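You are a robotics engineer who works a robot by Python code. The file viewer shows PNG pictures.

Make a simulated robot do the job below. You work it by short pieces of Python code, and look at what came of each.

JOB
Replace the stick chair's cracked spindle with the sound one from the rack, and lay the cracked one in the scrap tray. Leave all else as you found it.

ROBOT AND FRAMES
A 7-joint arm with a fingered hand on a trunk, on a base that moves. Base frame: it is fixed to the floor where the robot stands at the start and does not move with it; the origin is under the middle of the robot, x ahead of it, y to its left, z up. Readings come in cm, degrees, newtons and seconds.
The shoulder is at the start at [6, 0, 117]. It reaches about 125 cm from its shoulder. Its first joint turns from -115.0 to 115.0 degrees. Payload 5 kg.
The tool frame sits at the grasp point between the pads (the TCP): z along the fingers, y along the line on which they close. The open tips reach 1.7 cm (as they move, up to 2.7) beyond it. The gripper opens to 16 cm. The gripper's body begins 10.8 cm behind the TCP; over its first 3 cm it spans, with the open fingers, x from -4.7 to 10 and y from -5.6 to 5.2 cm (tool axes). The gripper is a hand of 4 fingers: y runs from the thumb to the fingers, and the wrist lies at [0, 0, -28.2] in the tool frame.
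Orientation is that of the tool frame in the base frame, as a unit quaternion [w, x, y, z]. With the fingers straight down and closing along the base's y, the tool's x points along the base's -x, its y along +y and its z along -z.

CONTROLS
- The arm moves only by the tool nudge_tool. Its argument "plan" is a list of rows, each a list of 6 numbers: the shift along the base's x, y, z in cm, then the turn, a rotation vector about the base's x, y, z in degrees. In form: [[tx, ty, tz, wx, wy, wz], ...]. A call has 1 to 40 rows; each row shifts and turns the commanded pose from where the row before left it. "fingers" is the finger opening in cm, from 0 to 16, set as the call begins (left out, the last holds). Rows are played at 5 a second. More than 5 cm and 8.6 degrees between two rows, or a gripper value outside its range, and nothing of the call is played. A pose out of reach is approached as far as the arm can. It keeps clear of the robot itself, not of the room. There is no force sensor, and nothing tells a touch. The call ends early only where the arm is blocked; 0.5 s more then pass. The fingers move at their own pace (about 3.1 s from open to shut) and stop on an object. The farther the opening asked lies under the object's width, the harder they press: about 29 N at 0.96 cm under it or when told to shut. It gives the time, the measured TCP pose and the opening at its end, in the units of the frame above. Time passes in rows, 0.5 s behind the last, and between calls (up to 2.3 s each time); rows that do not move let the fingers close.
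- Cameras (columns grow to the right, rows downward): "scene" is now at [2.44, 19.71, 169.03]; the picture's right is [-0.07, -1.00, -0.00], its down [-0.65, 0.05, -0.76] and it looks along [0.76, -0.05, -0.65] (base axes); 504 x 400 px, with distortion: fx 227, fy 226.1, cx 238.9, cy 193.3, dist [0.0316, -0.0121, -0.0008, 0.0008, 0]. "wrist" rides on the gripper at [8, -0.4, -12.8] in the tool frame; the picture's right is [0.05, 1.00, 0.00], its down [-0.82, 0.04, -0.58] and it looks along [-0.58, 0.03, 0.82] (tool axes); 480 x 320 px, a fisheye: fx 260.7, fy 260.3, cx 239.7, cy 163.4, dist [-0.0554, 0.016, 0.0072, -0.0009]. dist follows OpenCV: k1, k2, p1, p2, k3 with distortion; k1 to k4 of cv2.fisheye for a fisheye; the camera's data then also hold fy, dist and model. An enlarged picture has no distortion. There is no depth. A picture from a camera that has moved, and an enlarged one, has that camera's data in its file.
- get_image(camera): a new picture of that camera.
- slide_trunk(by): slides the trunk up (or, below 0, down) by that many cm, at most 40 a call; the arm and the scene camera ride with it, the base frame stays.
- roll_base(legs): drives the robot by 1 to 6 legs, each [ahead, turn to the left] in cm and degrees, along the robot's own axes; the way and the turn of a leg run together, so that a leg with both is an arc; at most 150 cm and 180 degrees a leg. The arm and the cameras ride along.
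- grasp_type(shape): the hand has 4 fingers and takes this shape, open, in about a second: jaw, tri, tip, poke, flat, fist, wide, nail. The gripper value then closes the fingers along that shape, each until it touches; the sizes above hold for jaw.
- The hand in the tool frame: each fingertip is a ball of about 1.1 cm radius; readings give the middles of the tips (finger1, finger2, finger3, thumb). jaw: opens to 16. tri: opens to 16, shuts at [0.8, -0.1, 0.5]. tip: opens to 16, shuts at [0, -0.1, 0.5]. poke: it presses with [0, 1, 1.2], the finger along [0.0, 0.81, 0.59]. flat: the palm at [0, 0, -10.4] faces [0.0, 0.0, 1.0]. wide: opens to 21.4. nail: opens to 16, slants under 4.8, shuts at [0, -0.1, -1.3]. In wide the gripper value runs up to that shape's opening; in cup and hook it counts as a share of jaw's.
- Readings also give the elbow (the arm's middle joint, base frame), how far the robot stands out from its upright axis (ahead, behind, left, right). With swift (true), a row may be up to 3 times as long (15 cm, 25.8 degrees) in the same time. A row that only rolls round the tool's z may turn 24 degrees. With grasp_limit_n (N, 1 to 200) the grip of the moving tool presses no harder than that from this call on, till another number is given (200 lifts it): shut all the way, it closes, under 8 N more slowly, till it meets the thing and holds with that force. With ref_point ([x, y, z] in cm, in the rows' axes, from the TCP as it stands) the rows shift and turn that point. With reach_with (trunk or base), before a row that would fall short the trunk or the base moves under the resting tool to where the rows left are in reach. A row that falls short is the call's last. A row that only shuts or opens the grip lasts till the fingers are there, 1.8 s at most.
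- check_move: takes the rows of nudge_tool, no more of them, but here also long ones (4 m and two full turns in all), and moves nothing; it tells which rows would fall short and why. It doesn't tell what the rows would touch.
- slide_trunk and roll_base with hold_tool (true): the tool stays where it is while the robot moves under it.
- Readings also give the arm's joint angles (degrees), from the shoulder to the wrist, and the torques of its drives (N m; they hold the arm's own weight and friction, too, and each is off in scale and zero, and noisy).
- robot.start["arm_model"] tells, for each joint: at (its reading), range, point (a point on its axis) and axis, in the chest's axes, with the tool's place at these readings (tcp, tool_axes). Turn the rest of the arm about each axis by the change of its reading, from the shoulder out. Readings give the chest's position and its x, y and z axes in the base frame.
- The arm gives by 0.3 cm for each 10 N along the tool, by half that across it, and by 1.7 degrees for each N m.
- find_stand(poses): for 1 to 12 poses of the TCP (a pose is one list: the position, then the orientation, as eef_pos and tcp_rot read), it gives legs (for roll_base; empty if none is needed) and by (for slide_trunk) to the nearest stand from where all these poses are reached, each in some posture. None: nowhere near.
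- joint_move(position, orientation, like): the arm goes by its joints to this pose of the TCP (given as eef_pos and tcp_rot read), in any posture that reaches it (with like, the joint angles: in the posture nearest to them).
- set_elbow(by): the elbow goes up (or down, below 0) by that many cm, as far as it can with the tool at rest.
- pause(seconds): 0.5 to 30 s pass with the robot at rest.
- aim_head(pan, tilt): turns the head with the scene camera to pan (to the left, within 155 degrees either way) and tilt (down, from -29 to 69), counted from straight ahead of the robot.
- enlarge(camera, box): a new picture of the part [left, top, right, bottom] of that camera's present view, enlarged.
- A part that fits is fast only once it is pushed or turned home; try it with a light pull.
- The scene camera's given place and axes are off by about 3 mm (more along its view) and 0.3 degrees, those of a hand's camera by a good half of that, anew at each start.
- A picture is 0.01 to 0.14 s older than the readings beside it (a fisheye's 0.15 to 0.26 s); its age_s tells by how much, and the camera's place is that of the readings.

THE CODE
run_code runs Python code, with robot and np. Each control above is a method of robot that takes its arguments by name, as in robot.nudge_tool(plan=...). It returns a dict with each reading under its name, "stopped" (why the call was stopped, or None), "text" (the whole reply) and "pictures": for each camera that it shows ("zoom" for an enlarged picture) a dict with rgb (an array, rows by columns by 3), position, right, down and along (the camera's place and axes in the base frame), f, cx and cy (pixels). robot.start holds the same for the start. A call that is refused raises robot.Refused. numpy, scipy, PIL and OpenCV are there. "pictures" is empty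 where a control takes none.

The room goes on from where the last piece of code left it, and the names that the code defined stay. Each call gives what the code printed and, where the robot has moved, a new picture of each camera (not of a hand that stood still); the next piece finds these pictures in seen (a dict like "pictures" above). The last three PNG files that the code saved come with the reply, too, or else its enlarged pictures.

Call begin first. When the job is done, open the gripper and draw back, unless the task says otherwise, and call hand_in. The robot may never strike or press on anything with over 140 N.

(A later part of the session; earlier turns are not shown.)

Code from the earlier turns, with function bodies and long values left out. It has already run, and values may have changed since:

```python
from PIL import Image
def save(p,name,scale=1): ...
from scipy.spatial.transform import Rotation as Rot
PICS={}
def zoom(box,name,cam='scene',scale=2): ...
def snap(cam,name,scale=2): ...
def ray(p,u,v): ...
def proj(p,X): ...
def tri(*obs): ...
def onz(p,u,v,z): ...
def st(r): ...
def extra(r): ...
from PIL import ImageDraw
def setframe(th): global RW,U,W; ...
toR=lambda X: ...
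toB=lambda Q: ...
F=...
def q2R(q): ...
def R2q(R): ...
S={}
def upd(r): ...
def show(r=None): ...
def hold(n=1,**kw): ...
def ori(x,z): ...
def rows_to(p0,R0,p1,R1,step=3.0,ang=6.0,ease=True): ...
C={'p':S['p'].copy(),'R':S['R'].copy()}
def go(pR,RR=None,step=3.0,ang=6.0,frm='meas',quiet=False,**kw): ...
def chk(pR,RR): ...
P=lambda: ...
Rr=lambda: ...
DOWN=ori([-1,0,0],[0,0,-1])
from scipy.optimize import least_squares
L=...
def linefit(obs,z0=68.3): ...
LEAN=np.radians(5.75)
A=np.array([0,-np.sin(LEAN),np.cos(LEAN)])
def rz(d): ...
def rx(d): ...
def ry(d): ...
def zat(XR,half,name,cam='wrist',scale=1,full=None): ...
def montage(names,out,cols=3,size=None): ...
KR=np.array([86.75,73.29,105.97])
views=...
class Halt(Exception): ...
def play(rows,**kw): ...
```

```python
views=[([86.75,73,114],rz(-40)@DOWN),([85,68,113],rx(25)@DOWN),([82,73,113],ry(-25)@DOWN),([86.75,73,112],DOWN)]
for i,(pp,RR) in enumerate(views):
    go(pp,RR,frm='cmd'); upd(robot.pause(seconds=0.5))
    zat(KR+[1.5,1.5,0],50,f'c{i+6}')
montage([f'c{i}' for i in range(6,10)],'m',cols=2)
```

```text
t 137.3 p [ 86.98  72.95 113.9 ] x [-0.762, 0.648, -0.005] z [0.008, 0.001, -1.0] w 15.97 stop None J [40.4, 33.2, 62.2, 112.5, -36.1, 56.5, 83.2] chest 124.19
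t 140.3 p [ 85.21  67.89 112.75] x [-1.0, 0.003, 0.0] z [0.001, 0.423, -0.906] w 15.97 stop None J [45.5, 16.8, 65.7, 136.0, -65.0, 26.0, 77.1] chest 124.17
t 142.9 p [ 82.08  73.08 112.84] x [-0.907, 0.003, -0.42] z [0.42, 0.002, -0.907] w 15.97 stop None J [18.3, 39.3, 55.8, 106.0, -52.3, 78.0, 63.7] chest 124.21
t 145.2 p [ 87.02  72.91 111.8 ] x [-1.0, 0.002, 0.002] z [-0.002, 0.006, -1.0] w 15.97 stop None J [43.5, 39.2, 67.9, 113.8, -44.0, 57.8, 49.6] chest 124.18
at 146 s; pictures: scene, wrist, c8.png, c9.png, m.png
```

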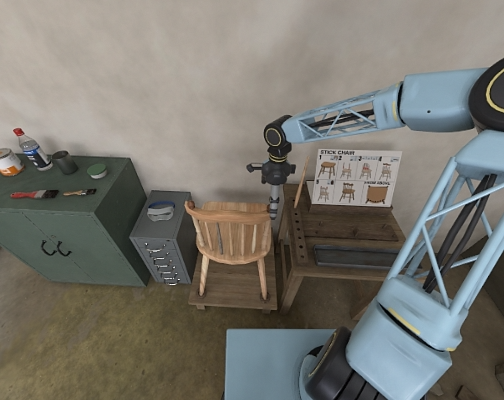

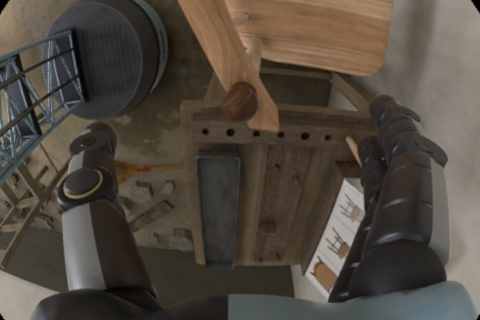

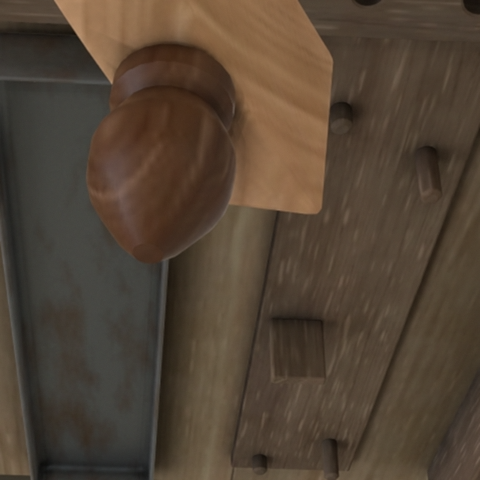

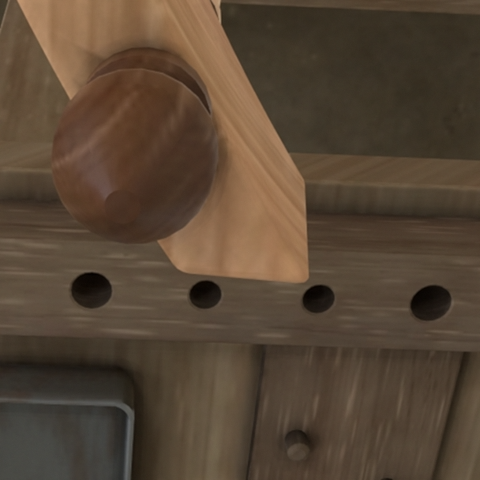

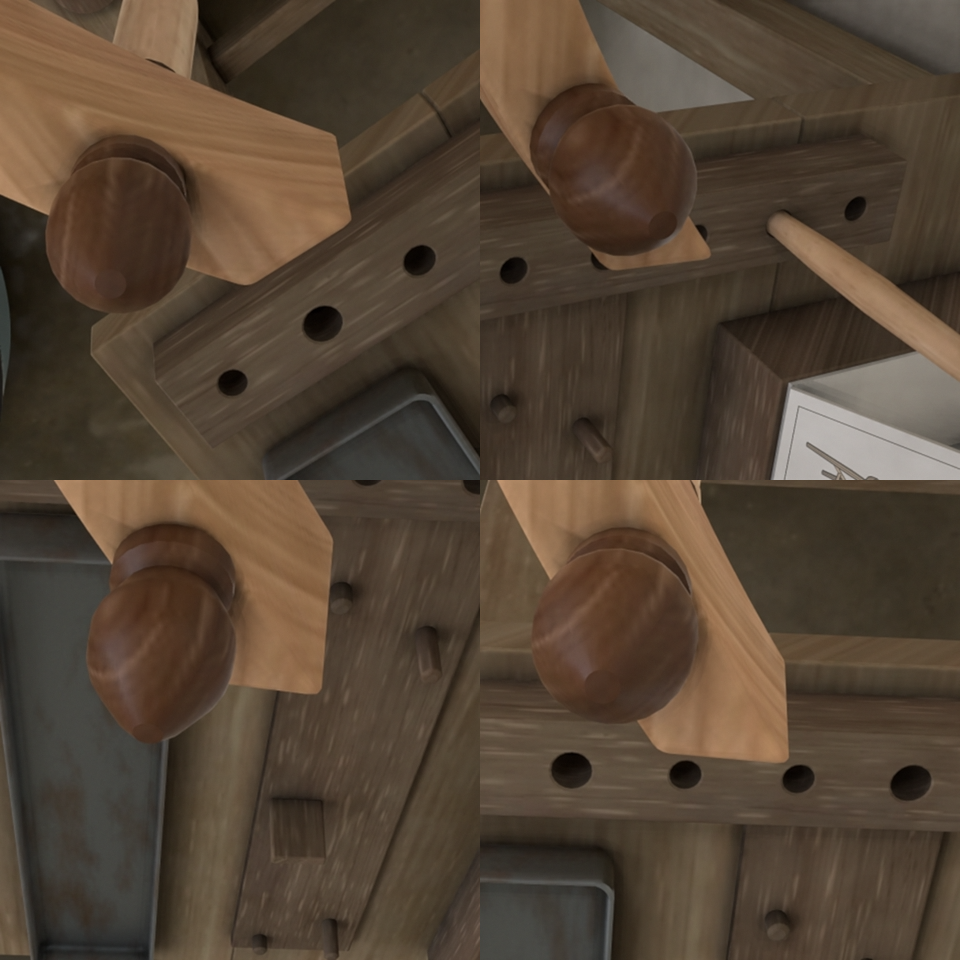

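```python
G={k:list(v) for k,v in F.items() if k not in ('tray_nl','tray_fl','tray_fr','tray_nr','newtop','knobR')}
G['ktopR']=[('c0',137,199),('c1',275,165),('c2',372,276),('c3',209,400),('c4',201,394),('c5',205,395),('c6',111,285),('c7',183,224),('c8',146,252),('c9',120,206),('w1z',449,630)]
G['railRf']+=[('c0',313,280),('c1',188,302),('c2',128,191),('c3',276,40),('c4',270,37),('c5',270,42),('c6',350,220),('c7',229,257),('c8',321,212),('c9',307,280),('w1z',712,802)]
G['rack7']+=[('c6',232,382),('w1z',85,937)]
G['rack6']=[('c0',120,308),('c6',322,323),('c9',91,290),('z0b',511,555),('z2b',536,581),('z4b',296,613),('z5b',182,627),('z6b',145,498)]
G['rack5']=[('c0',229,312),('c6',419,260),('c9',205,295),('z0b',434,533),('z2b',476,554),('z4b',261,554),('z5b',178,568),('z6b',131,427)]
G['rack4']=[('c0',338,317),('c7',33,269),('c9',318,298),('z4b',229,498),('z5b',173,512),('z6b',118,360)]
G['rack3']=[('c0',446,322),('c1',26,327),('c9',430,302),('z2b',361,501),('z4b',197,444),('z5b',169,457),('z6b',107,297)]
G['rack2']+=[('c1',69,414)]
G['rack0']+=[('c7',375,208)]
G['rack1']+=[('c7',298,222)]
G['pegSnear']+=[('c0',318,463),('c7',25,411),('c8',340,124),('c9',296,450)]
G['pegLnear']+=[('c7',122,453),('c8',431,195)]
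G['pegSfar']+=[('c8',259,468)]
G['s5']+=[('c2',408,80),('c3',100,113)]
RAW={}
def camof(n): return PICS[n].get('cam') or ('wrist' if n[0] in 'cw' else 'scene')
def corr(p,m):
    # m: translation (cam axes), rotvec deg (cam axes)
    B=np.stack([p['right'],p['down'],p['along']],1).astype(float)
    B2=B@Rot.from_rotvec(m[3:6],degrees=True).as_matrix()
    q=dict(p); q['position']=np.array(p['position'])+B@m[:3]; q['right'],q['down'],q['along']=B2.T; return q
def bundle(G,verbose=True):
    keys=list(G); names=sorted({o[0] for v in G.values() for o in v})
    for n in names: RAW.setdefault(n,PICS[n])
    grp=sorted({n[:2] if n[0] in 'zs' else n for n in names})
    gi={n:grp.index(n[:2] if n[0] in 'zs' else n) for n in names}
    loc={}
    for k in keys:
        for o in G[k]:
            c,d=ray(RAW[o[0]],o[1],o[2]); p=RAW[o[0]]; B=np.stack([p['right'],p['down'],p['along']],1); loc[o]=np.linalg.solve(B,d)
    X0=np.array([tri(*G[k])[0] for k in keys])
    def res(x):
        mw,ms=x[:6],x[6:12]; pv=x[12:12+6*len(grp)].reshape(-1,6); X=x[12+6*len(grp):].reshape(-1,3); out=[]
        cams={}
        for n in names:
            q=corr(RAW[n],(mw if camof(n)=='wrist' else ms)+pv[gi[n]]); cams[n]=(q['position'],np.stack([q['right'],q['down'],q['along']],1))
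        for k,Xk in zip(keys,X):
            for o in G[k]:
                c,B=cams[o[0]]; v=B.T@(Xk-c); l=loc[o]; f=RAW[o[0]]['f']*RAW[o[0]]['scale']
                out+=list((v[:2]/v[2]-l[:2]/l[2])*f/2.0)
        out+=list(mw/[.17,.17,.25,.17,.17,.17])+list(ms/[.3,.3,.45,.3,.3,.3])+list((pv/[.06,.06,.06,.08,.08,.08]).ravel())
        return np.array(out)
    s=least_squares(res,np.r_[np.zeros(12+6*len(grp)),X0.ravel()],loss='soft_l1')
    x=s.x; X=x[12+6*len(grp):].reshape(-1,3)
    cov=np.linalg.inv(s.jac.T@s.jac); sd=np.sqrt(np.diag(cov))
    if verbose:
        print('wrist',x[:6],sd[:6]); print('scene',x[6:12],sd[6:12]); print('rms',np.sqrt(np.mean(s.fun**2)))
        for g,v in zip(grp,x[12:12+6*len(grp)].reshape(-1,6)): print(g,v)
        for k,Xk in zip(keys,X): print(k,toR(Xk))
    return x[:6],x[6:12],{k:toR(Xk) for k,Xk in zip(keys,X)}
MW,MS,PT=bundle(G)
```

```text
wrist [-0.01  0.13 -0.   -0.01  0.1   0.14] [0.05 0.09 0.16 0.08 0.1  0.14]
scene [ 0.09  0.16 -0.02 -0.2   0.03  0.03] [0.19 0.21 0.3  0.09 0.09 0.12]
rms 1.9592380306822152
c0 [-0.01  0.06  0.   -0.01  0.02 -0.01]
c1 [ 0.03 -0.02 -0.01  0.01  0.    0.  ]
c2 [-0.07  0.01 -0.02  0.   -0.02 -0.  ]
c3 [-0.01 -0.02  0.01  0.02 -0.03  0.01]
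c4 [ 0.02  0.01  0.02 -0.02  0.01  0.03]
c5 [ 0.01  0.01  0.02 -0.02  0.    0.02]
c6 [-0.01 -0.01 -0.02 -0.01 -0.01 -0.  ]
c7 [ 0.01  0.03  0.01 -0.02  0.   -0.01]
c8 [-0.07 -0.03 -0.01  0.03 -0.06 -0.02]
c9 [ 0.1  -0.04 -0.01  0.03  0.04  0.01]
w1z [ 0.01  0.02 -0.   -0.01  0.05 -0.  ]
z0 [-0.01 -0.   -0.    0.   -0.02 -0.  ]
z2 [ 0.01 -0.    0.   -0.02 -0.01 -0.  ]
z4 [-0.01  0.01 -0.   -0.01  0.    0.01]
z5 [ 0.01 -0.01  0.    0.01  0.02 -0.02]
z6 [ 0.01  0.01  0.   -0.    0.01  0.02]
knobL [ 54.04  73.22 105.13]
s1 [59.48 74.25 67.37]
s2 [65.02 72.65 67.12]
s3 [70.5  72.08 67.14]
s4 [76.   72.6  67.24]
s5 [81.53 74.25 67.33]
rack0 [104.3  103.45  78.26]
rack1 [104.44  98.45  77.96]
rack2 [104.37  93.15  78.14]
rack7 [104.4   67.15  78.16]
pegLfar [150.23  88.65  78.37]
pegLnear [117.31  88.63  78.24]
pegSfar [153.32  83.43  76.34]
pegSnear [114.22  83.28  76.42]
railLf [ 50.65  76.93 103.07]
railRf [ 90.35  77.03 103.02]
ktopR [ 86.92  72.9  107.25]
rack6 [104.37  72.37  78.19]
rack5 [104.39  77.57  78.15]
rack4 [104.38  82.76  78.13]
rack3 [104.36  87.92  78.2 ]
at 146 s; pictures: none, as the robot has not moved
```

```python
def applycal():
    for n in list(PICS):
        RAW.setdefault(n,PICS[n]); PICS[n]=corr(RAW[n],MW if camof(n)=='wrist' else MS)
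applycal()
for k,v in G.items():
    X,e=tri(*v); print(k,toR(X),e)
```

```text
knobL [ 54.03  73.18 105.15] [0.08 0.1  0.09 0.05 0.02]
s1 [59.47 74.2  67.44] [0.07 0.04 0.06 0.07 0.04]
s2 [65.01 72.6  67.19] [0.03 0.06 0.03 0.03 0.01]
s3 [70.48 72.04 67.22] [0.03 0.08 0.04 0.04 0.06]
s4 [75.97 72.55 67.35] [0.04 0.07 0.05 0.04 0.07]
s5 [81.51 74.21 67.4 ] [0.07 0.05 0.02 0.02 0.11]
rack0 [104.26 103.38  78.33] [0.1  0.01 0.1  0.04 0.02 0.07]
rack1 [104.38  98.35  78.06] [0.1  0.07 0.05 0.08 0.05 0.09]
rack2 [104.34  93.1   78.24] [0.04 0.04 0.06 0.03 0.03]
rack7 [104.37  67.13  78.2 ] [0.06 0.09 0.02 0.09 0.03 0.09 0.05]
pegLfar [150.11  88.56  78.49] [0.05 0.09 0.02 0.08 0.02]
pegLnear [117.31  88.64  78.21] [0.24 0.09 0.17 0.11 0.03 0.24]
pegSfar [153.33  83.45  76.34] [0.09 0.11 0.05 0.06 0.05 0.15]
pegSnear [114.19  83.26  76.46] [0.04 0.07 0.06 0.04 0.03 0.13 0.09 0.16 0.19]
railLf [ 50.65  76.91 103.09] [0.11 0.07 0.05 0.13 0.11]
railRf [ 90.4   77.26 102.75] [0.15 0.1  0.11 0.2  0.1  0.34 0.5  0.65 0.59 0.31 0.15 0.29 0.36 0.24]
ktopR [ 86.92  72.87 107.27] [0.13 0.07 0.05 0.18 0.01 0.06 0.07 0.1  0.13 0.1  0.04]
rack6 [104.33  72.32  78.27] [0.07 0.08 0.11 0.1  0.05 0.08 0.06 0.01]
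rack5 [104.36  77.52  78.22] [0.08 0.08 0.14 0.06 0.02 0.1  0.04 0.04]
rack4 [104.31  82.67  78.25] [0.06 0.08 0.1  0.1  0.07 0.01]
rack3 [104.32  87.84  78.33] [0.06 0.04 0.11 0.02 0.08 0.05 0.04]
at 146 s; pictures: none, as the robot has not moved
```

```python
G['railRf']=[o for o in G['railRf'] if o[0] not in ('c2','c3','c4','c5')]
MW,MS,PT=bundle(G,verbose=False); applycal(); print(MW,MS)
for k,v in PT.items(): print(k,v)
_zoom=zoom; _snap=snap
def zoom(box,name,cam='scene',scale=2):
    p=_zoom(box,name,cam,scale); p['cam']=cam; p['tcp']=(S['p'].copy(),S['R'].copy()); RAW[name]=p; PICS[name]=corr(p,MW if cam=='wrist' else MS); return PICS[name]
def snap(cam,name,scale=2):
    p=_snap(cam,name,scale); p['cam']=cam; p['tcp']=(S['p'].copy(),S['R'].copy()); RAW[name]=p; PICS[name]=corr(p,MW if cam=='wrist' else MS); return PICS[name]
for k,v in L.items():
    x,e=linefit(v,67.3); print(k,x[:2],np.degrees(np.arctan(x[2:])),e)
go([86.9,66,116],DOWN,frm='cmd')
go([86.9,64,110],ori([0,-0.5,1],[0,1,-0.0]) if False else rx(35)@DOWN,frm='cmd')
zat(PT['ktopR']-2*A,45,'k1',scale=2)
zat(PT['ktopR']-2*A,12,'k2',cam='scene',scale=1)
```

```text
[-0.04  0.09  0.01 -0.04  0.07  0.09] [ 0.06  0.17 -0.1  -0.2   0.05  0.07]
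knobL [ 54.02  73.18 105.17]
s1 [59.45 74.2  67.41]
s2 [64.99 72.59 67.16]
s3 [70.47 72.02 67.18]
s4 [75.97 72.54 67.28]
s5 [81.5  74.29 67.19]
rack0 [104.29 103.36  78.3 ]
rack1 [104.43  98.35  78.  ]
rack2 [104.36  93.07  78.18]
rack7 [104.38  67.07  78.19]
pegLfar [150.19  88.52  78.42]
pegLnear [117.29  88.53  78.28]
pegSfar [153.29  83.31  76.38]
pegSnear [114.19  83.18  76.46]
railLf [ 50.63  76.89 103.11]
railRf [ 90.32  76.92 103.09]
ktopR [ 86.91  72.86 107.21]
rack6 [104.35  72.29  78.23]
rack5 [104.37  77.48  78.19]
rack4 [104.36  82.66  78.19]
rack3 [104.34  87.82  78.26]
s1 [59.48 74.22] [-0.04 -5.74] [-0.02  0.04 -0.   -0.01  0.04 -0.05  0.02  0.06 -0.03 -0.04]
s2 [64.99 72.55] [-0.07 -5.66] [ 0.   -0.03 -0.02  0.06  0.02 -0.04  0.02  0.04 -0.03 -0.02]
s3 [70.48 72.01] [ 0.04 -5.75] [-0.03 -0.06 -0.01  0.07  0.04 -0.01 -0.05  0.02  0.03 -0.01]
s4 [75.95 72.49] [-0.05 -5.57] [ 0.01 -0.03 -0.01  0.04 -0.    0.02  0.01 -0.03]
pL [53.91 77.  ] [-0.   -6.06] [-0.    0.01  0.08 -0.   -0.14 -0.    0.1   0.02 -0.01 -0.02]
t 147.1 p [ 87.12  66.22 115.92] x [-1.0, 0.002, -0.002] z [0.002, 0.007, -1.0] w 15.97 stop None J [52.7, 31.3, 76.8, 121.3, -37.5, 56.8, 48.4] chest 124.17
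t 149.1 p [ 86.87  64.41 110.16] x [-1.0, 0.008, -0.004] z [0.008, 0.542, -0.84] w 15.97 stop None J [40.4, 13.0, 59.3, 146.7, -105.0, 22.2, 118.9] chest 124.3
>> out of reach, approached as far as the arm can: row 8 (row 8: joint 4 at its end (1 is at the shoulder); short by 0.5 cm and 2.0 degrees)
Traceback (most recent call last):
  File "code25", line 13, in <module>
    go([86.9,64,110],ori([0,-0.5,1],[0,1,-0.0]) if False else rx(35)@DOWN,frm='cmd')
    ~~^^^^^^^^^^^^^^^^^^^^^^^^^^^^^^^^^^^^^^^^^^^^^^^^^^^^^^^^^^^^^^^^^^^^^^^^^^^^^^
  File "code17", line 28, in go
    ok=play(rows,**kw)
  File "code21", line 7, in play
    show(r); C['p']=S['p'].copy(); C['R']=S['R'].copy(); raise Halt(str(r['stopped']))
                                                         ^^^^^^^^^^^^^^^^^^^^^^^^^^^^^
Halt: None
at 149 s; pictures: scene, wrist
```

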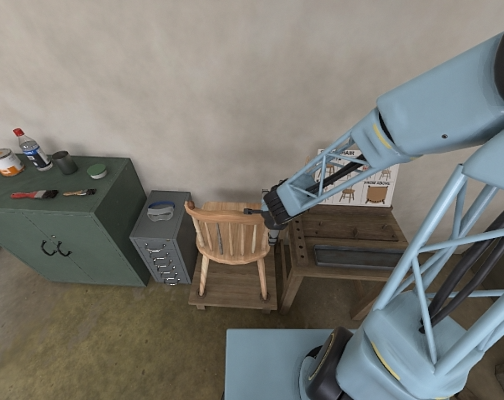

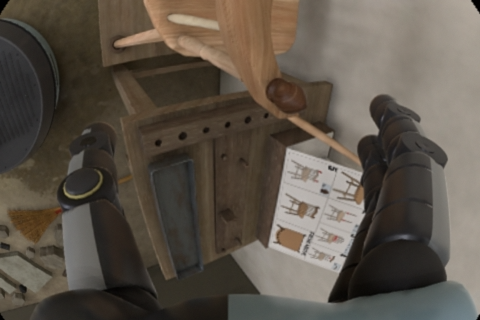

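```python
zat(PT['ktopR']-2*A,42,'k1',scale=2)
go([86.9,68,116],DOWN)
zat(PT['ktopR']-2*A,10,'k2',cam='scene',scale=1)
zat(PT['knobL'],10,'k3',cam='scene',scale=2)
for n,T in (('k1',PT['ktopR']),('k3',PT['ktopR']+[-32.9,0,0])):
    im=Image.open(n+'.png').convert('RGB'); d=ImageDraw.Draw(im)
    for h in np.arange(0,5.1,1.0):
        u,v=proj(n,toB(T-h*A))[0]; d.ellipse([u-2,v-2,u+2,v+2],fill='lime'); d.text((u+4,v),str(h),fill='lime')
    for h,r in ((2.2,1.6),(4.5,1.3)):
        e1=np.array([1.,0,0]); e2=np.cross(A,e1)
        pts=[toB(T-h*A+r*(np.cos(t)*e1+np.sin(t)*e2)) for t in np.linspace(0,2*np.pi,50)]
        d.line([tuple(x) for x in proj(n,pts)],fill='cyan')
    im.save(n+'_o.png')
```

```text
t 151.3 p [ 86.9   68.02 116.01] x [-1.0, -0.001, 0.005] z [-0.005, 0.003, -1.0] w 15.97 stop None J [49.7, 30.9, 72.9, 118.7, -35.8, 56.7, 45.5] chest 124.28
at 151 s; pictures: scene, wrist, k3.png, k1_o.png, k3_o.png
```

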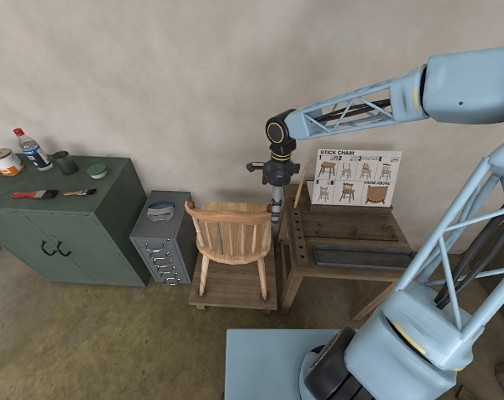

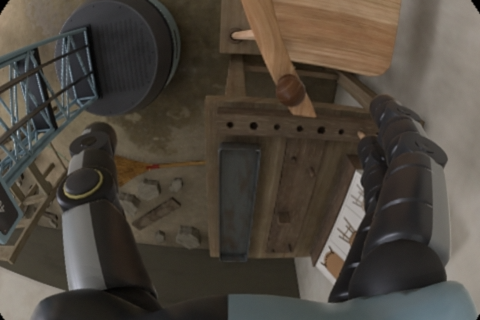

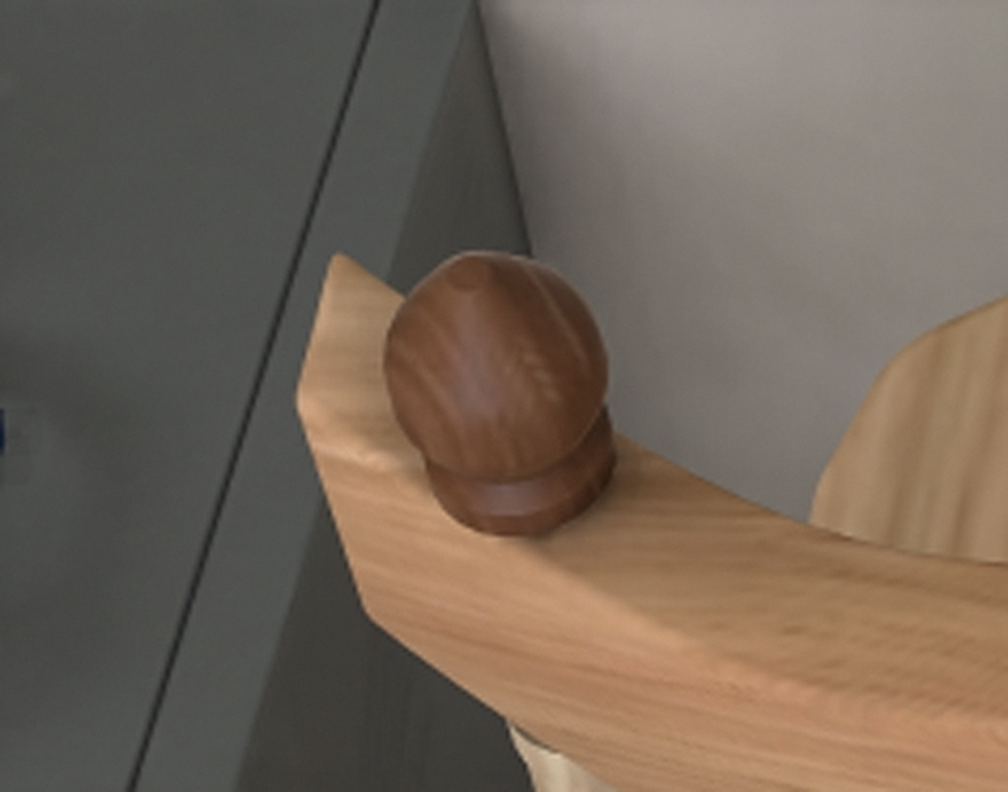

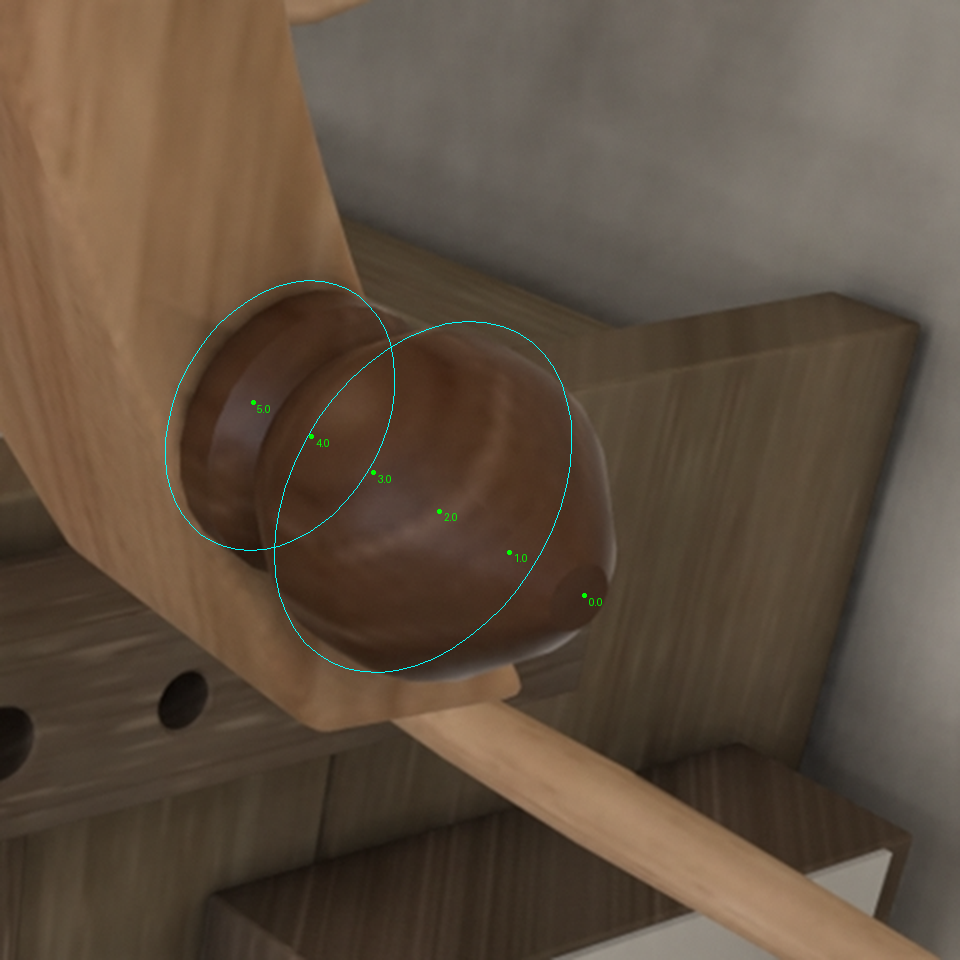

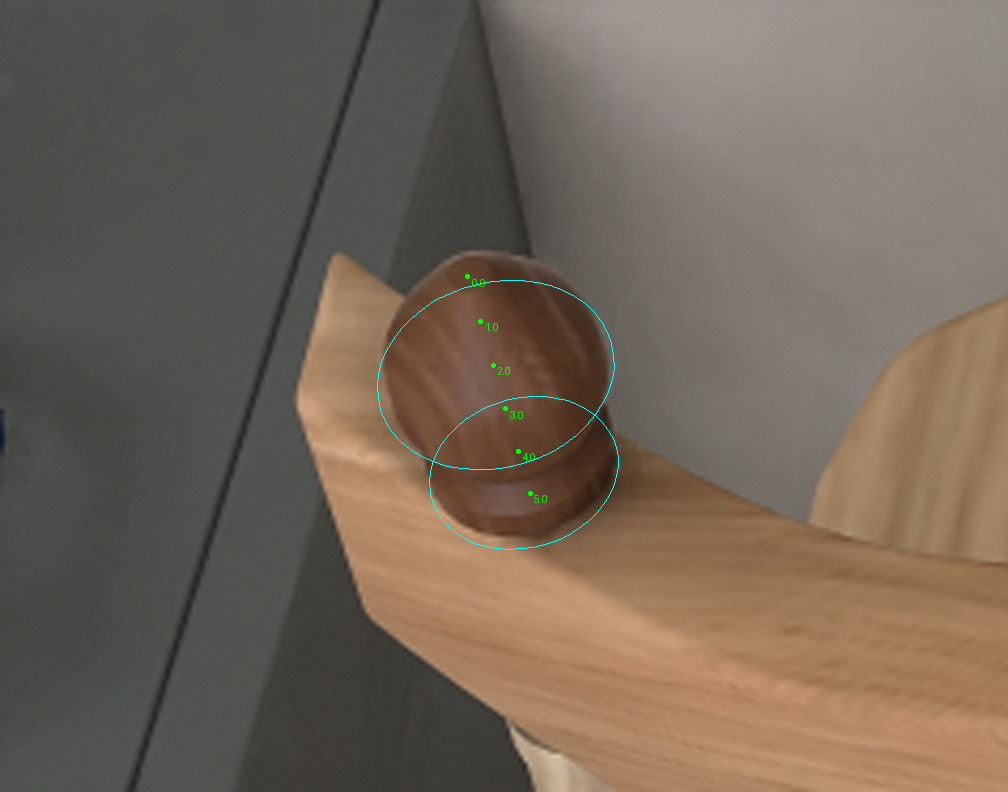

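```python
TILT=rx(5.75)@DOWN
def fix(pR,RR,n=2,tp=0.08,ta=0.25,**kw):
    for i in range(n):
        dp=toB(np.array(pR,float))-S['p']; rv=Rot.from_matrix(RW@RR@S['R'].T).as_rotvec(degrees=True)
        if np.linalg.norm(dp)<tp and np.linalg.norm(rv)<ta: break
        play([[float(a) for a in np.r_[dp,rv]],[0]*6],**kw)
    C['p']=toB(np.array(pR,float)); C['R']=RW@RR
def err(pR,RR): return P()-np.array(pR), Rot.from_matrix(Rr()@RR.T).as_rotvec(degrees=True)
def gof(pR,RR,**kw):
    go(pR,RR,quiet=True,**kw); fix(pR,RR); show(); print('   err',*err(pR,RR))
KOFF=np.array([0.8,-0.1,0.5])
def ktcp(top,RR): return np.array(top)-RR@(KOFF-[0,0,2.2])
KTR=PT['ktopR'].copy(); gR=ktcp(KTR,TILT); print(gR)
gof(gR+5*A,TILT,fingers=5.5)
gof(gR,TILT,step=1.5)
print(S['r']['fingertips'],S['r']['joint torques'])
def tp(x): return P()+Rr()@np.array(x,float)
def tolocal(XR): return Rr().T@(np.array(XR)-P())
def ov(n,pts=(),circs=(),lines=(),out=None):
    im=Image.open(n+'.png').convert('RGB'); d=ImageDraw.Draw(im)
    for X in pts:
        u,v=proj(n,toB(X))[0]; d.ellipse([u-2,v-2,u+2,v+2],fill='lime')
    for c,ax,r in circs:
        ax=np.array(ax,float); e1=np.cross(ax,[0.3,0.9,0.1]); e1/=np.linalg.norm(e1); e2=np.cross(ax,e1)
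        d.line([tuple(x) for x in proj(n,[toB(np.array(c)+r*(np.cos(t)*e1+np.sin(t)*e2)) for t in np.linspace(0,2*np.pi,50)])],fill='cyan')
    for a,b in lines:
        d.line([tuple(x) for x in proj(n,[toB(np.array(a)+(np.array(b)-np.array(a))*t) for t in np.linspace(0,1,20)])],fill='yellow')
    im.save((out or n)+'.png')
zat(KTR-2*A,90,'g1',scale=2); ov('g1',[KTR],[(KTR-2*A,A,1.5)])
```

```text
[ 87.71  73.13 105.53]
t 154.4 p [ 87.81  72.63 110.66] x [-1.0, -0.001, 0.004] z [-0.004, 0.1, -0.995] w 5.61 stop None J [43.4, 34.3, 63.9, 118.8, -45.3, 48.1, 50.1] chest 124.23
   err [0.1  0.   0.15] [0.   0.25 0.06]
t 157.7 p [ 87.73  73.06 105.53] x [-1.0, -0.003, -0.005] z [0.005, 0.097, -0.995] w 5.61 stop None J [39.1, 38.3, 58.8, 119.6, -51.7, 45.0, 55.1] chest 124.22
   err [ 0.02 -0.07 -0.  ] [-0.21 -0.29  0.15]
[[2.96, 3.83, 0.54], [-0.1, 3.76, 0.6], [-2.98, 12.48, -1.46], [0.01, -4.1, 0.46]] [-0.84, -28.02, 8.19, -11.78, -0.14, -0.25, -0.16]
at 158 s; pictures: scene, wrist, g1.png
```

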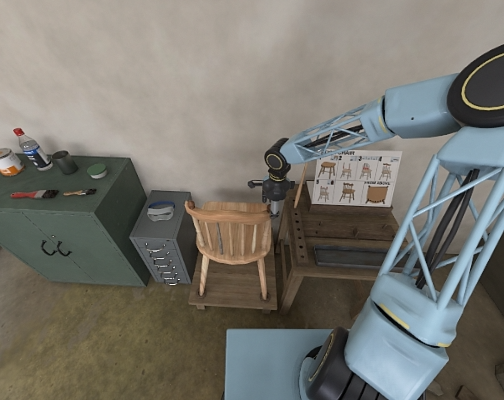

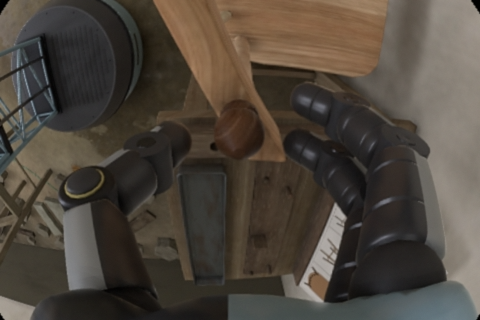

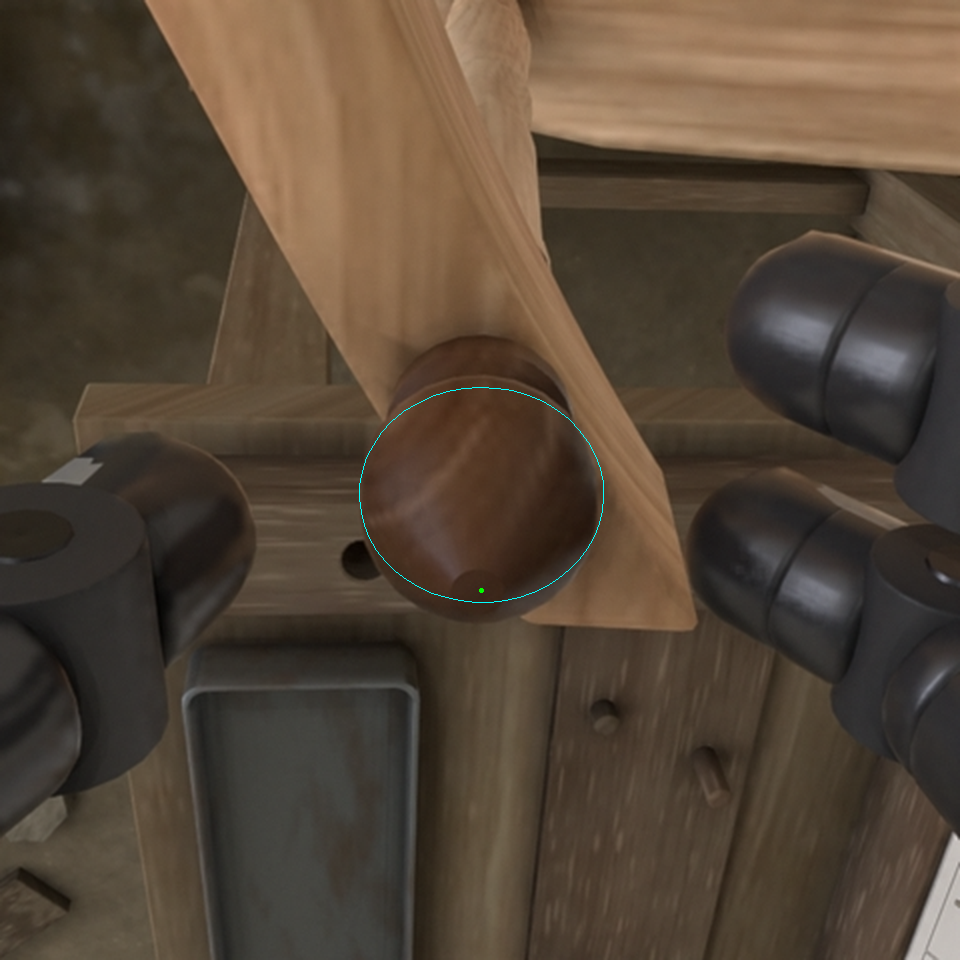

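```python
r=hold(6,fingers=0,grasp_limit_n=20); upd(robot.pause(seconds=1.0)); show(); print(S['r']['fingertips'],S['r']['joint torques'])
zat(KTR-2*A,90,'g2',scale=2); ov('g2',[KTR],[(KTR-2*A,A,1.5)])
```

```text
t 161.6 p [ 87.77  73.07 105.52] x [-1.0, -0.005, -0.005] z [0.005, 0.097, -0.995] w 1.66 stop None J [39.1, 38.3, 58.8, 119.6, -51.7, 45.0, 55.1] chest 124.22
[[2.99, 0.28, 0.27], [0.06, 2.15, 0.7], [-2.97, 9.61, 0.45], [-0.02, -2.33, 0.31]] [-0.91, -28.28, 7.56, -11.21, -0.2, -0.37, -0.07]
at 162 s; pictures: scene, wrist, g2.png
```

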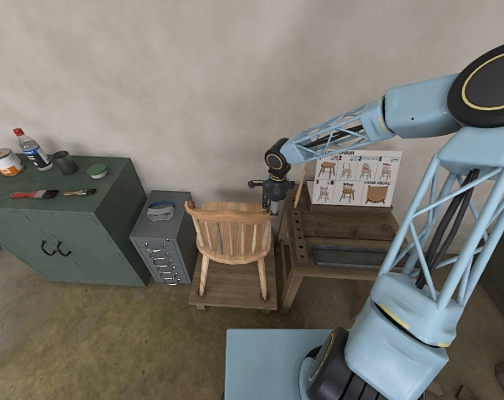

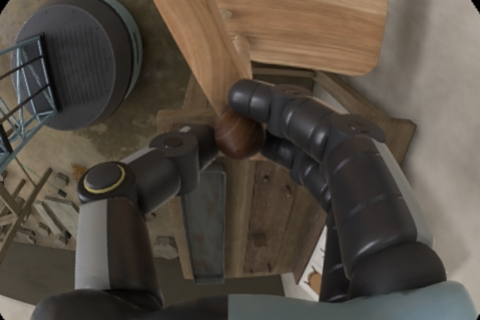

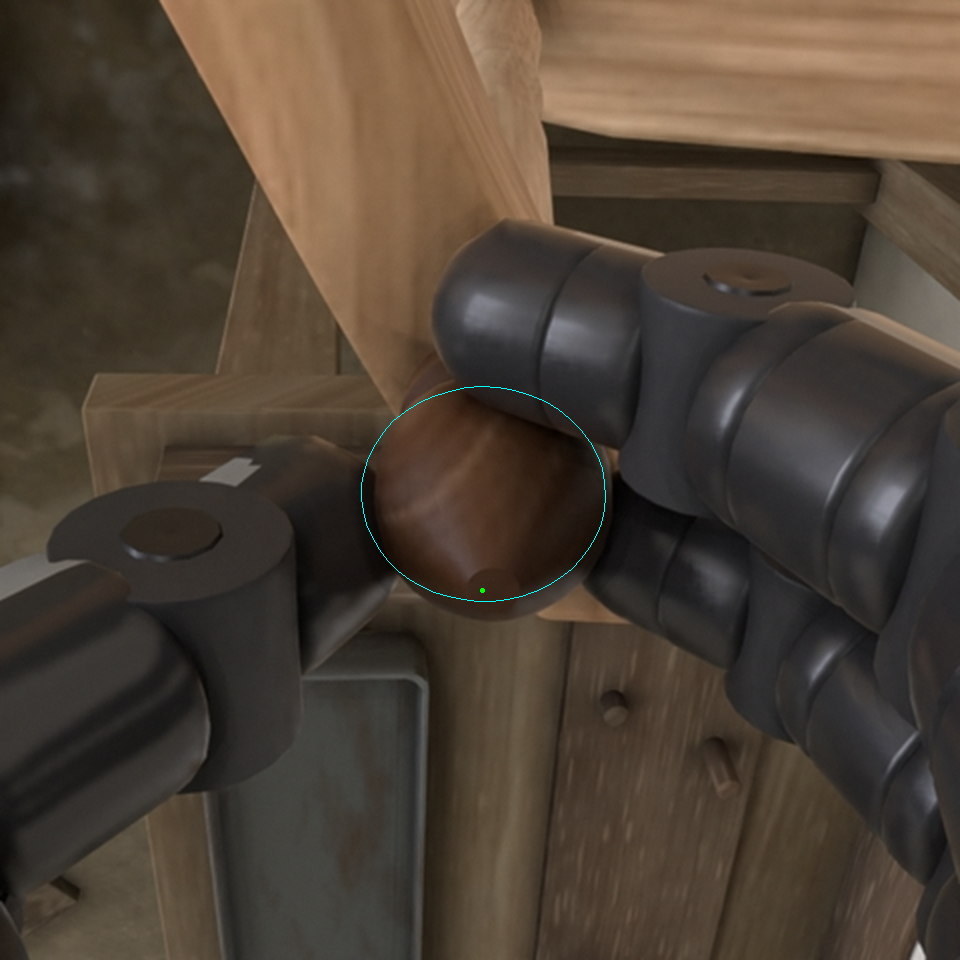

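```python
def mv(d,n=None,step=0.3,**kw):
    d=np.array(d,float); n=n or max(1,int(np.ceil(np.linalg.norm(d)/step)))
    C['p']=C['p']+toB(d)
    play([[float(a) for a in np.r_[toB(d)/n,0,0,0]]]*n,**kw)
def ft(): print('   tips',S['r']['fingertips'],'tq',S['r']['joint torques'])
for i in range(3):
    mv(0.4*A,step=0.2); print(P(),(P()-gR)@A); ft()
zat(tp(KOFF),90,'g3',scale=2); ov('g3',[tp(KOFF-[0,0,2.2]),KTR],[(tp(KOFF-[0,0,.2]),A,1.5)])
zat(KTR-2*A,16,'g3s',cam='scene',scale=1)
```

```text
[ 87.61  72.99 105.64] 0.12245565464360915
   tips [[3.04, 0.2, 0.39], [0.06, 2.15, 0.7], [-3.0, 9.48, 0.52], [-0.02, -2.33, 0.31]] tq [-0.16, -29.59, 9.95, -12.18, -0.08, -0.23, -0.2]
[ 87.8   73.13 106.04] 0.5070705904009102
   tips [[3.04, 0.2, 0.39], [0.06, 2.15, 0.7], [-3.0, 9.48, 0.52], [-0.02, -2.33, 0.31]] tq [-0.12, -31.2, 9.36, -13.22, -0.49, 0.25, -0.15]
[ 87.84  73.08 106.72] 1.1883304186385666
   tips [[2.99, 0.25, 0.46], [0.06, 2.15, 0.7], [-2.93, 9.41, 0.41], [0.0, -2.21, 0.36]] tq [-0.43, -27.29, 8.49, -11.49, -0.28, -0.25, 0.02]
at 164 s; pictures: scene, wrist, g3.png, g3s.png
```

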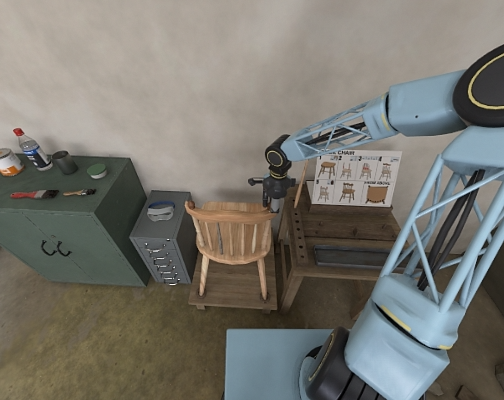

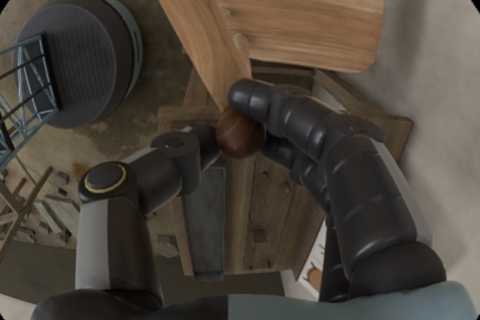

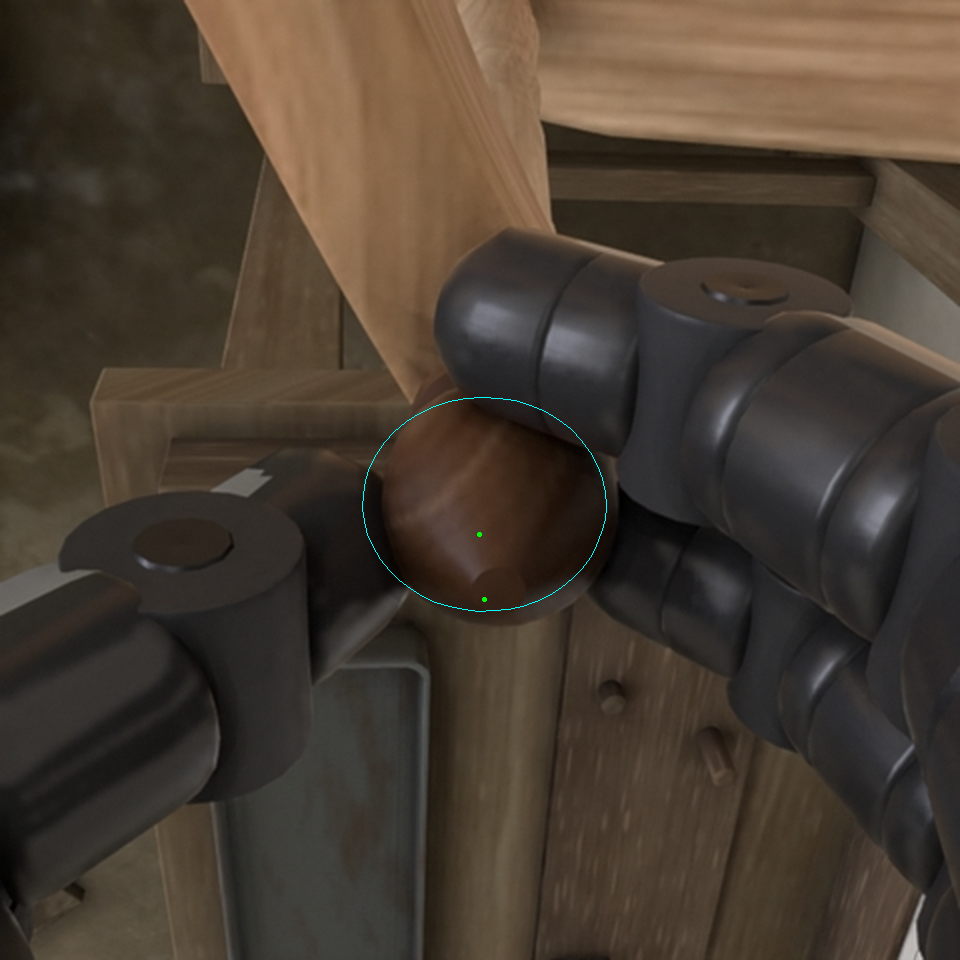

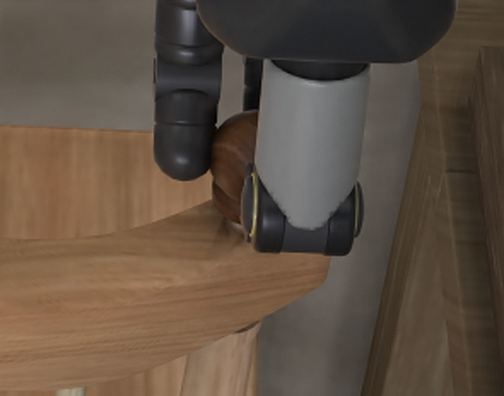

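```python
mv(2*A,step=0.4); mv(4*A,step=1); show(); ft()
zat(tp(KOFF)-2*A,110,'g4',scale=2); ov('g4',[tp(KOFF-[0,0,2.2]),KTR-4.2*A],[(tp(KOFF-[0,0,.2]),A,1.5)])
zat(KTR-0*A,22,'g4s',cam='scene',scale=2); ov('g4s',[KTR-4.2*A],[(tp(KOFF+[0,0,2]),A,1.3)])
```

```text
t 167.0 p [ 87.75  72.51 112.77] x [-1.0, -0.003, -0.006] z [0.006, 0.099, -0.995] w 1.44 stop None J [45.0, 33.0, 66.3, 118.0, -43.7, 50.4, 48.9] chest 124.18
   tips [[2.99, 0.25, 0.46], [-0.02, 2.11, 0.64], [-3.0, 9.41, 0.5], [0.01, -2.34, 0.24]] tq [0.54, -24.83, 8.89, -13.37, 0.03, -0.2, -0.23]
at 167 s; pictures: scene, wrist, g4.png, g4s.png
```

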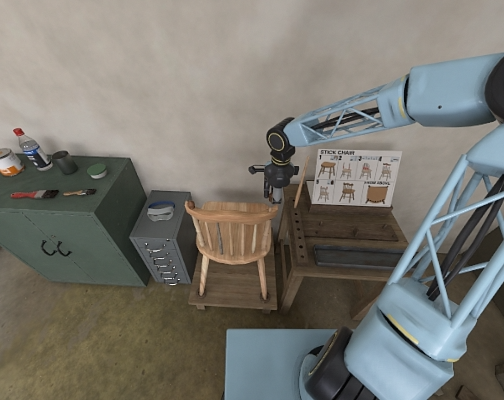

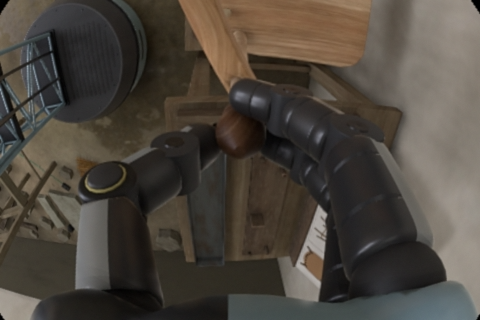

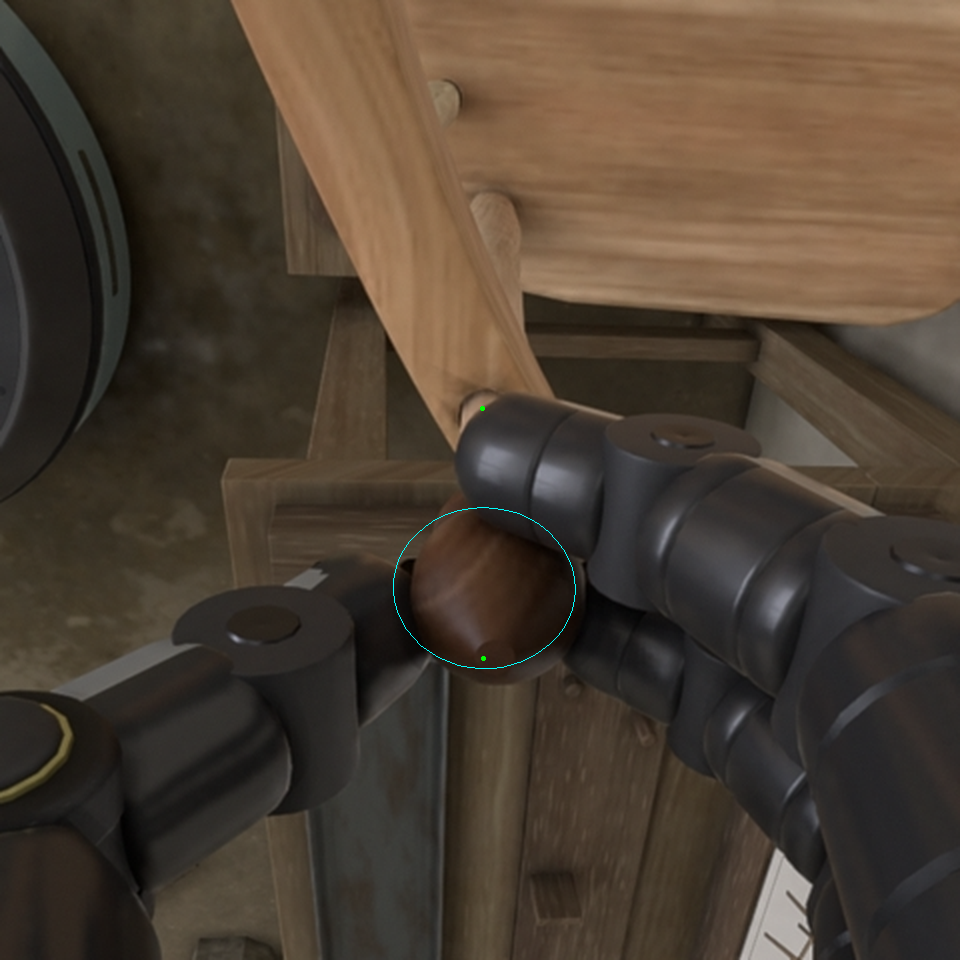

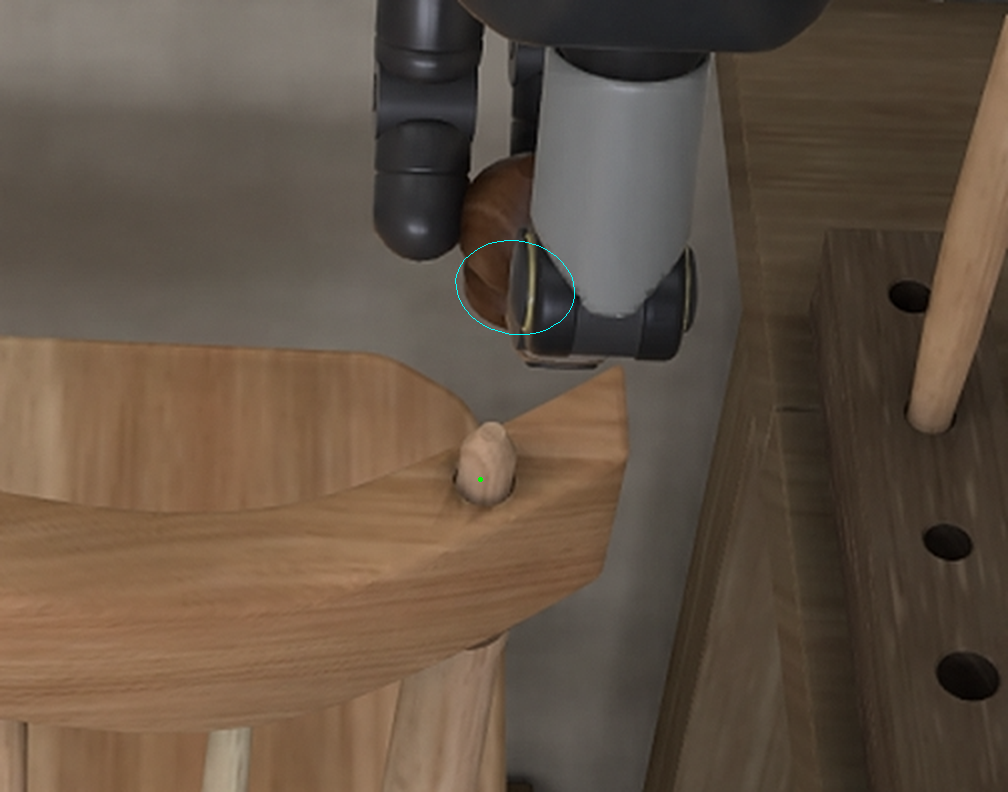

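```python
for k,v in {'manualbase':[('z6b',198,230),('z5b',252,385),('z4b',221,343)],'boardfr':[('z6b',944,449),('z5b',806,578),('z4b',758,360)],'blocktop':[('z6b',609,366),('z5b',553,524),('z4b',557,391)],'newtop':F['newtop'],'tray_nl':F['tray_nl'],'tray_fl':F['tray_fl'],'tray_fr':F['tray_fr'],'tray_nr':F['tray_nr']}.items():
    X,e=tri(*v); PT[k]=toR(X); print(k,toR(X),e)
YF=rz(-45)@DOWN
chk([153,83,78],YF)
go([110,72,116],rz(-15)@DOWN,step=4)
go([150,78,100],YF,step=4)
gof([151,80,87],YF)
zat(PT['pegSfar'],90,'p1',scale=2); ov('p1',[PT['pegSfar'],PT['pegLfar']],[(PT['pegSfar'],[0,0,1],0.55),(PT['pegSfar']-[0,0,1.5],[0,0,1],0.55)])
zat(PT['pegSfar']+[0,0,4],22,'p1s',cam='scene',scale=2); ov('p1s',[PT['pegSfar'],PT['pegLfar']],[(tp(KOFF+[0,.2,2]),[0,0,1],1.3)])
```

```text
manualbase [112.82  97.92  74.77] [0.08 0.09 0.06]
boardfr [155.08  81.16  75.21] [0.02 0.12 0.11]
blocktop [133.2   81.85  80.5 ] [0.13 0.16 0.19]
newtop [104.29  98.23 113.53] [0.06 0.08 0.03]
tray_nl [111.24  64.72  77.54] [0.16 0.17 0.19 0.22 0.16]
tray_fl [111.1   74.16  77.84] [0.14 0.28 0.22 0.19 0.16]
tray_fr [157.27  74.27  77.49] [0.05 0.14 0.05 0.04]
tray_nr [157.49  65.06  77.47] [0.21 0.04 0.2 ]
every row is in reach
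fingertips at the last pose, as now bent (base frame): [[173.5, -2.7, 77.3], [176.0, -5.2, 77.2], [183.9, -6.2, 77.3], [171.7, -6.3, 77.5]]
t 169.0 p [110.03  71.94 115.47] x [-0.965, 0.264, 0.007] z [-0.006, 0.003, -1.0] w 1.43 stop None J [67.4, 33.4, 66.9, 113.0, -36.2, 58.1, 35.5] chest 124.23
t 172.8 p [149.96  78.41 100.3 ] x [-0.708, 0.706, -0.004] z [0.001, -0.004, -1.0] w 1.39 stop None J [68.2, 59.8, 45.6, 75.4, -44.3, 63.0, 31.5] chest 124.4
t 175.6 p [150.94  79.97  87.06] x [-0.708, 0.706, 0.0] z [0.0, 0.0, -1.0] w 1.39 stop None J [64.8, 69.9, 41.2, 70.4, -47.8, 56.6, 31.7] chest 124.0
   err [-0.06 -0.03  0.06] [0.   0.   0.05]
at 176 s; pictures: scene, wrist, p1.png, p1s.png
```

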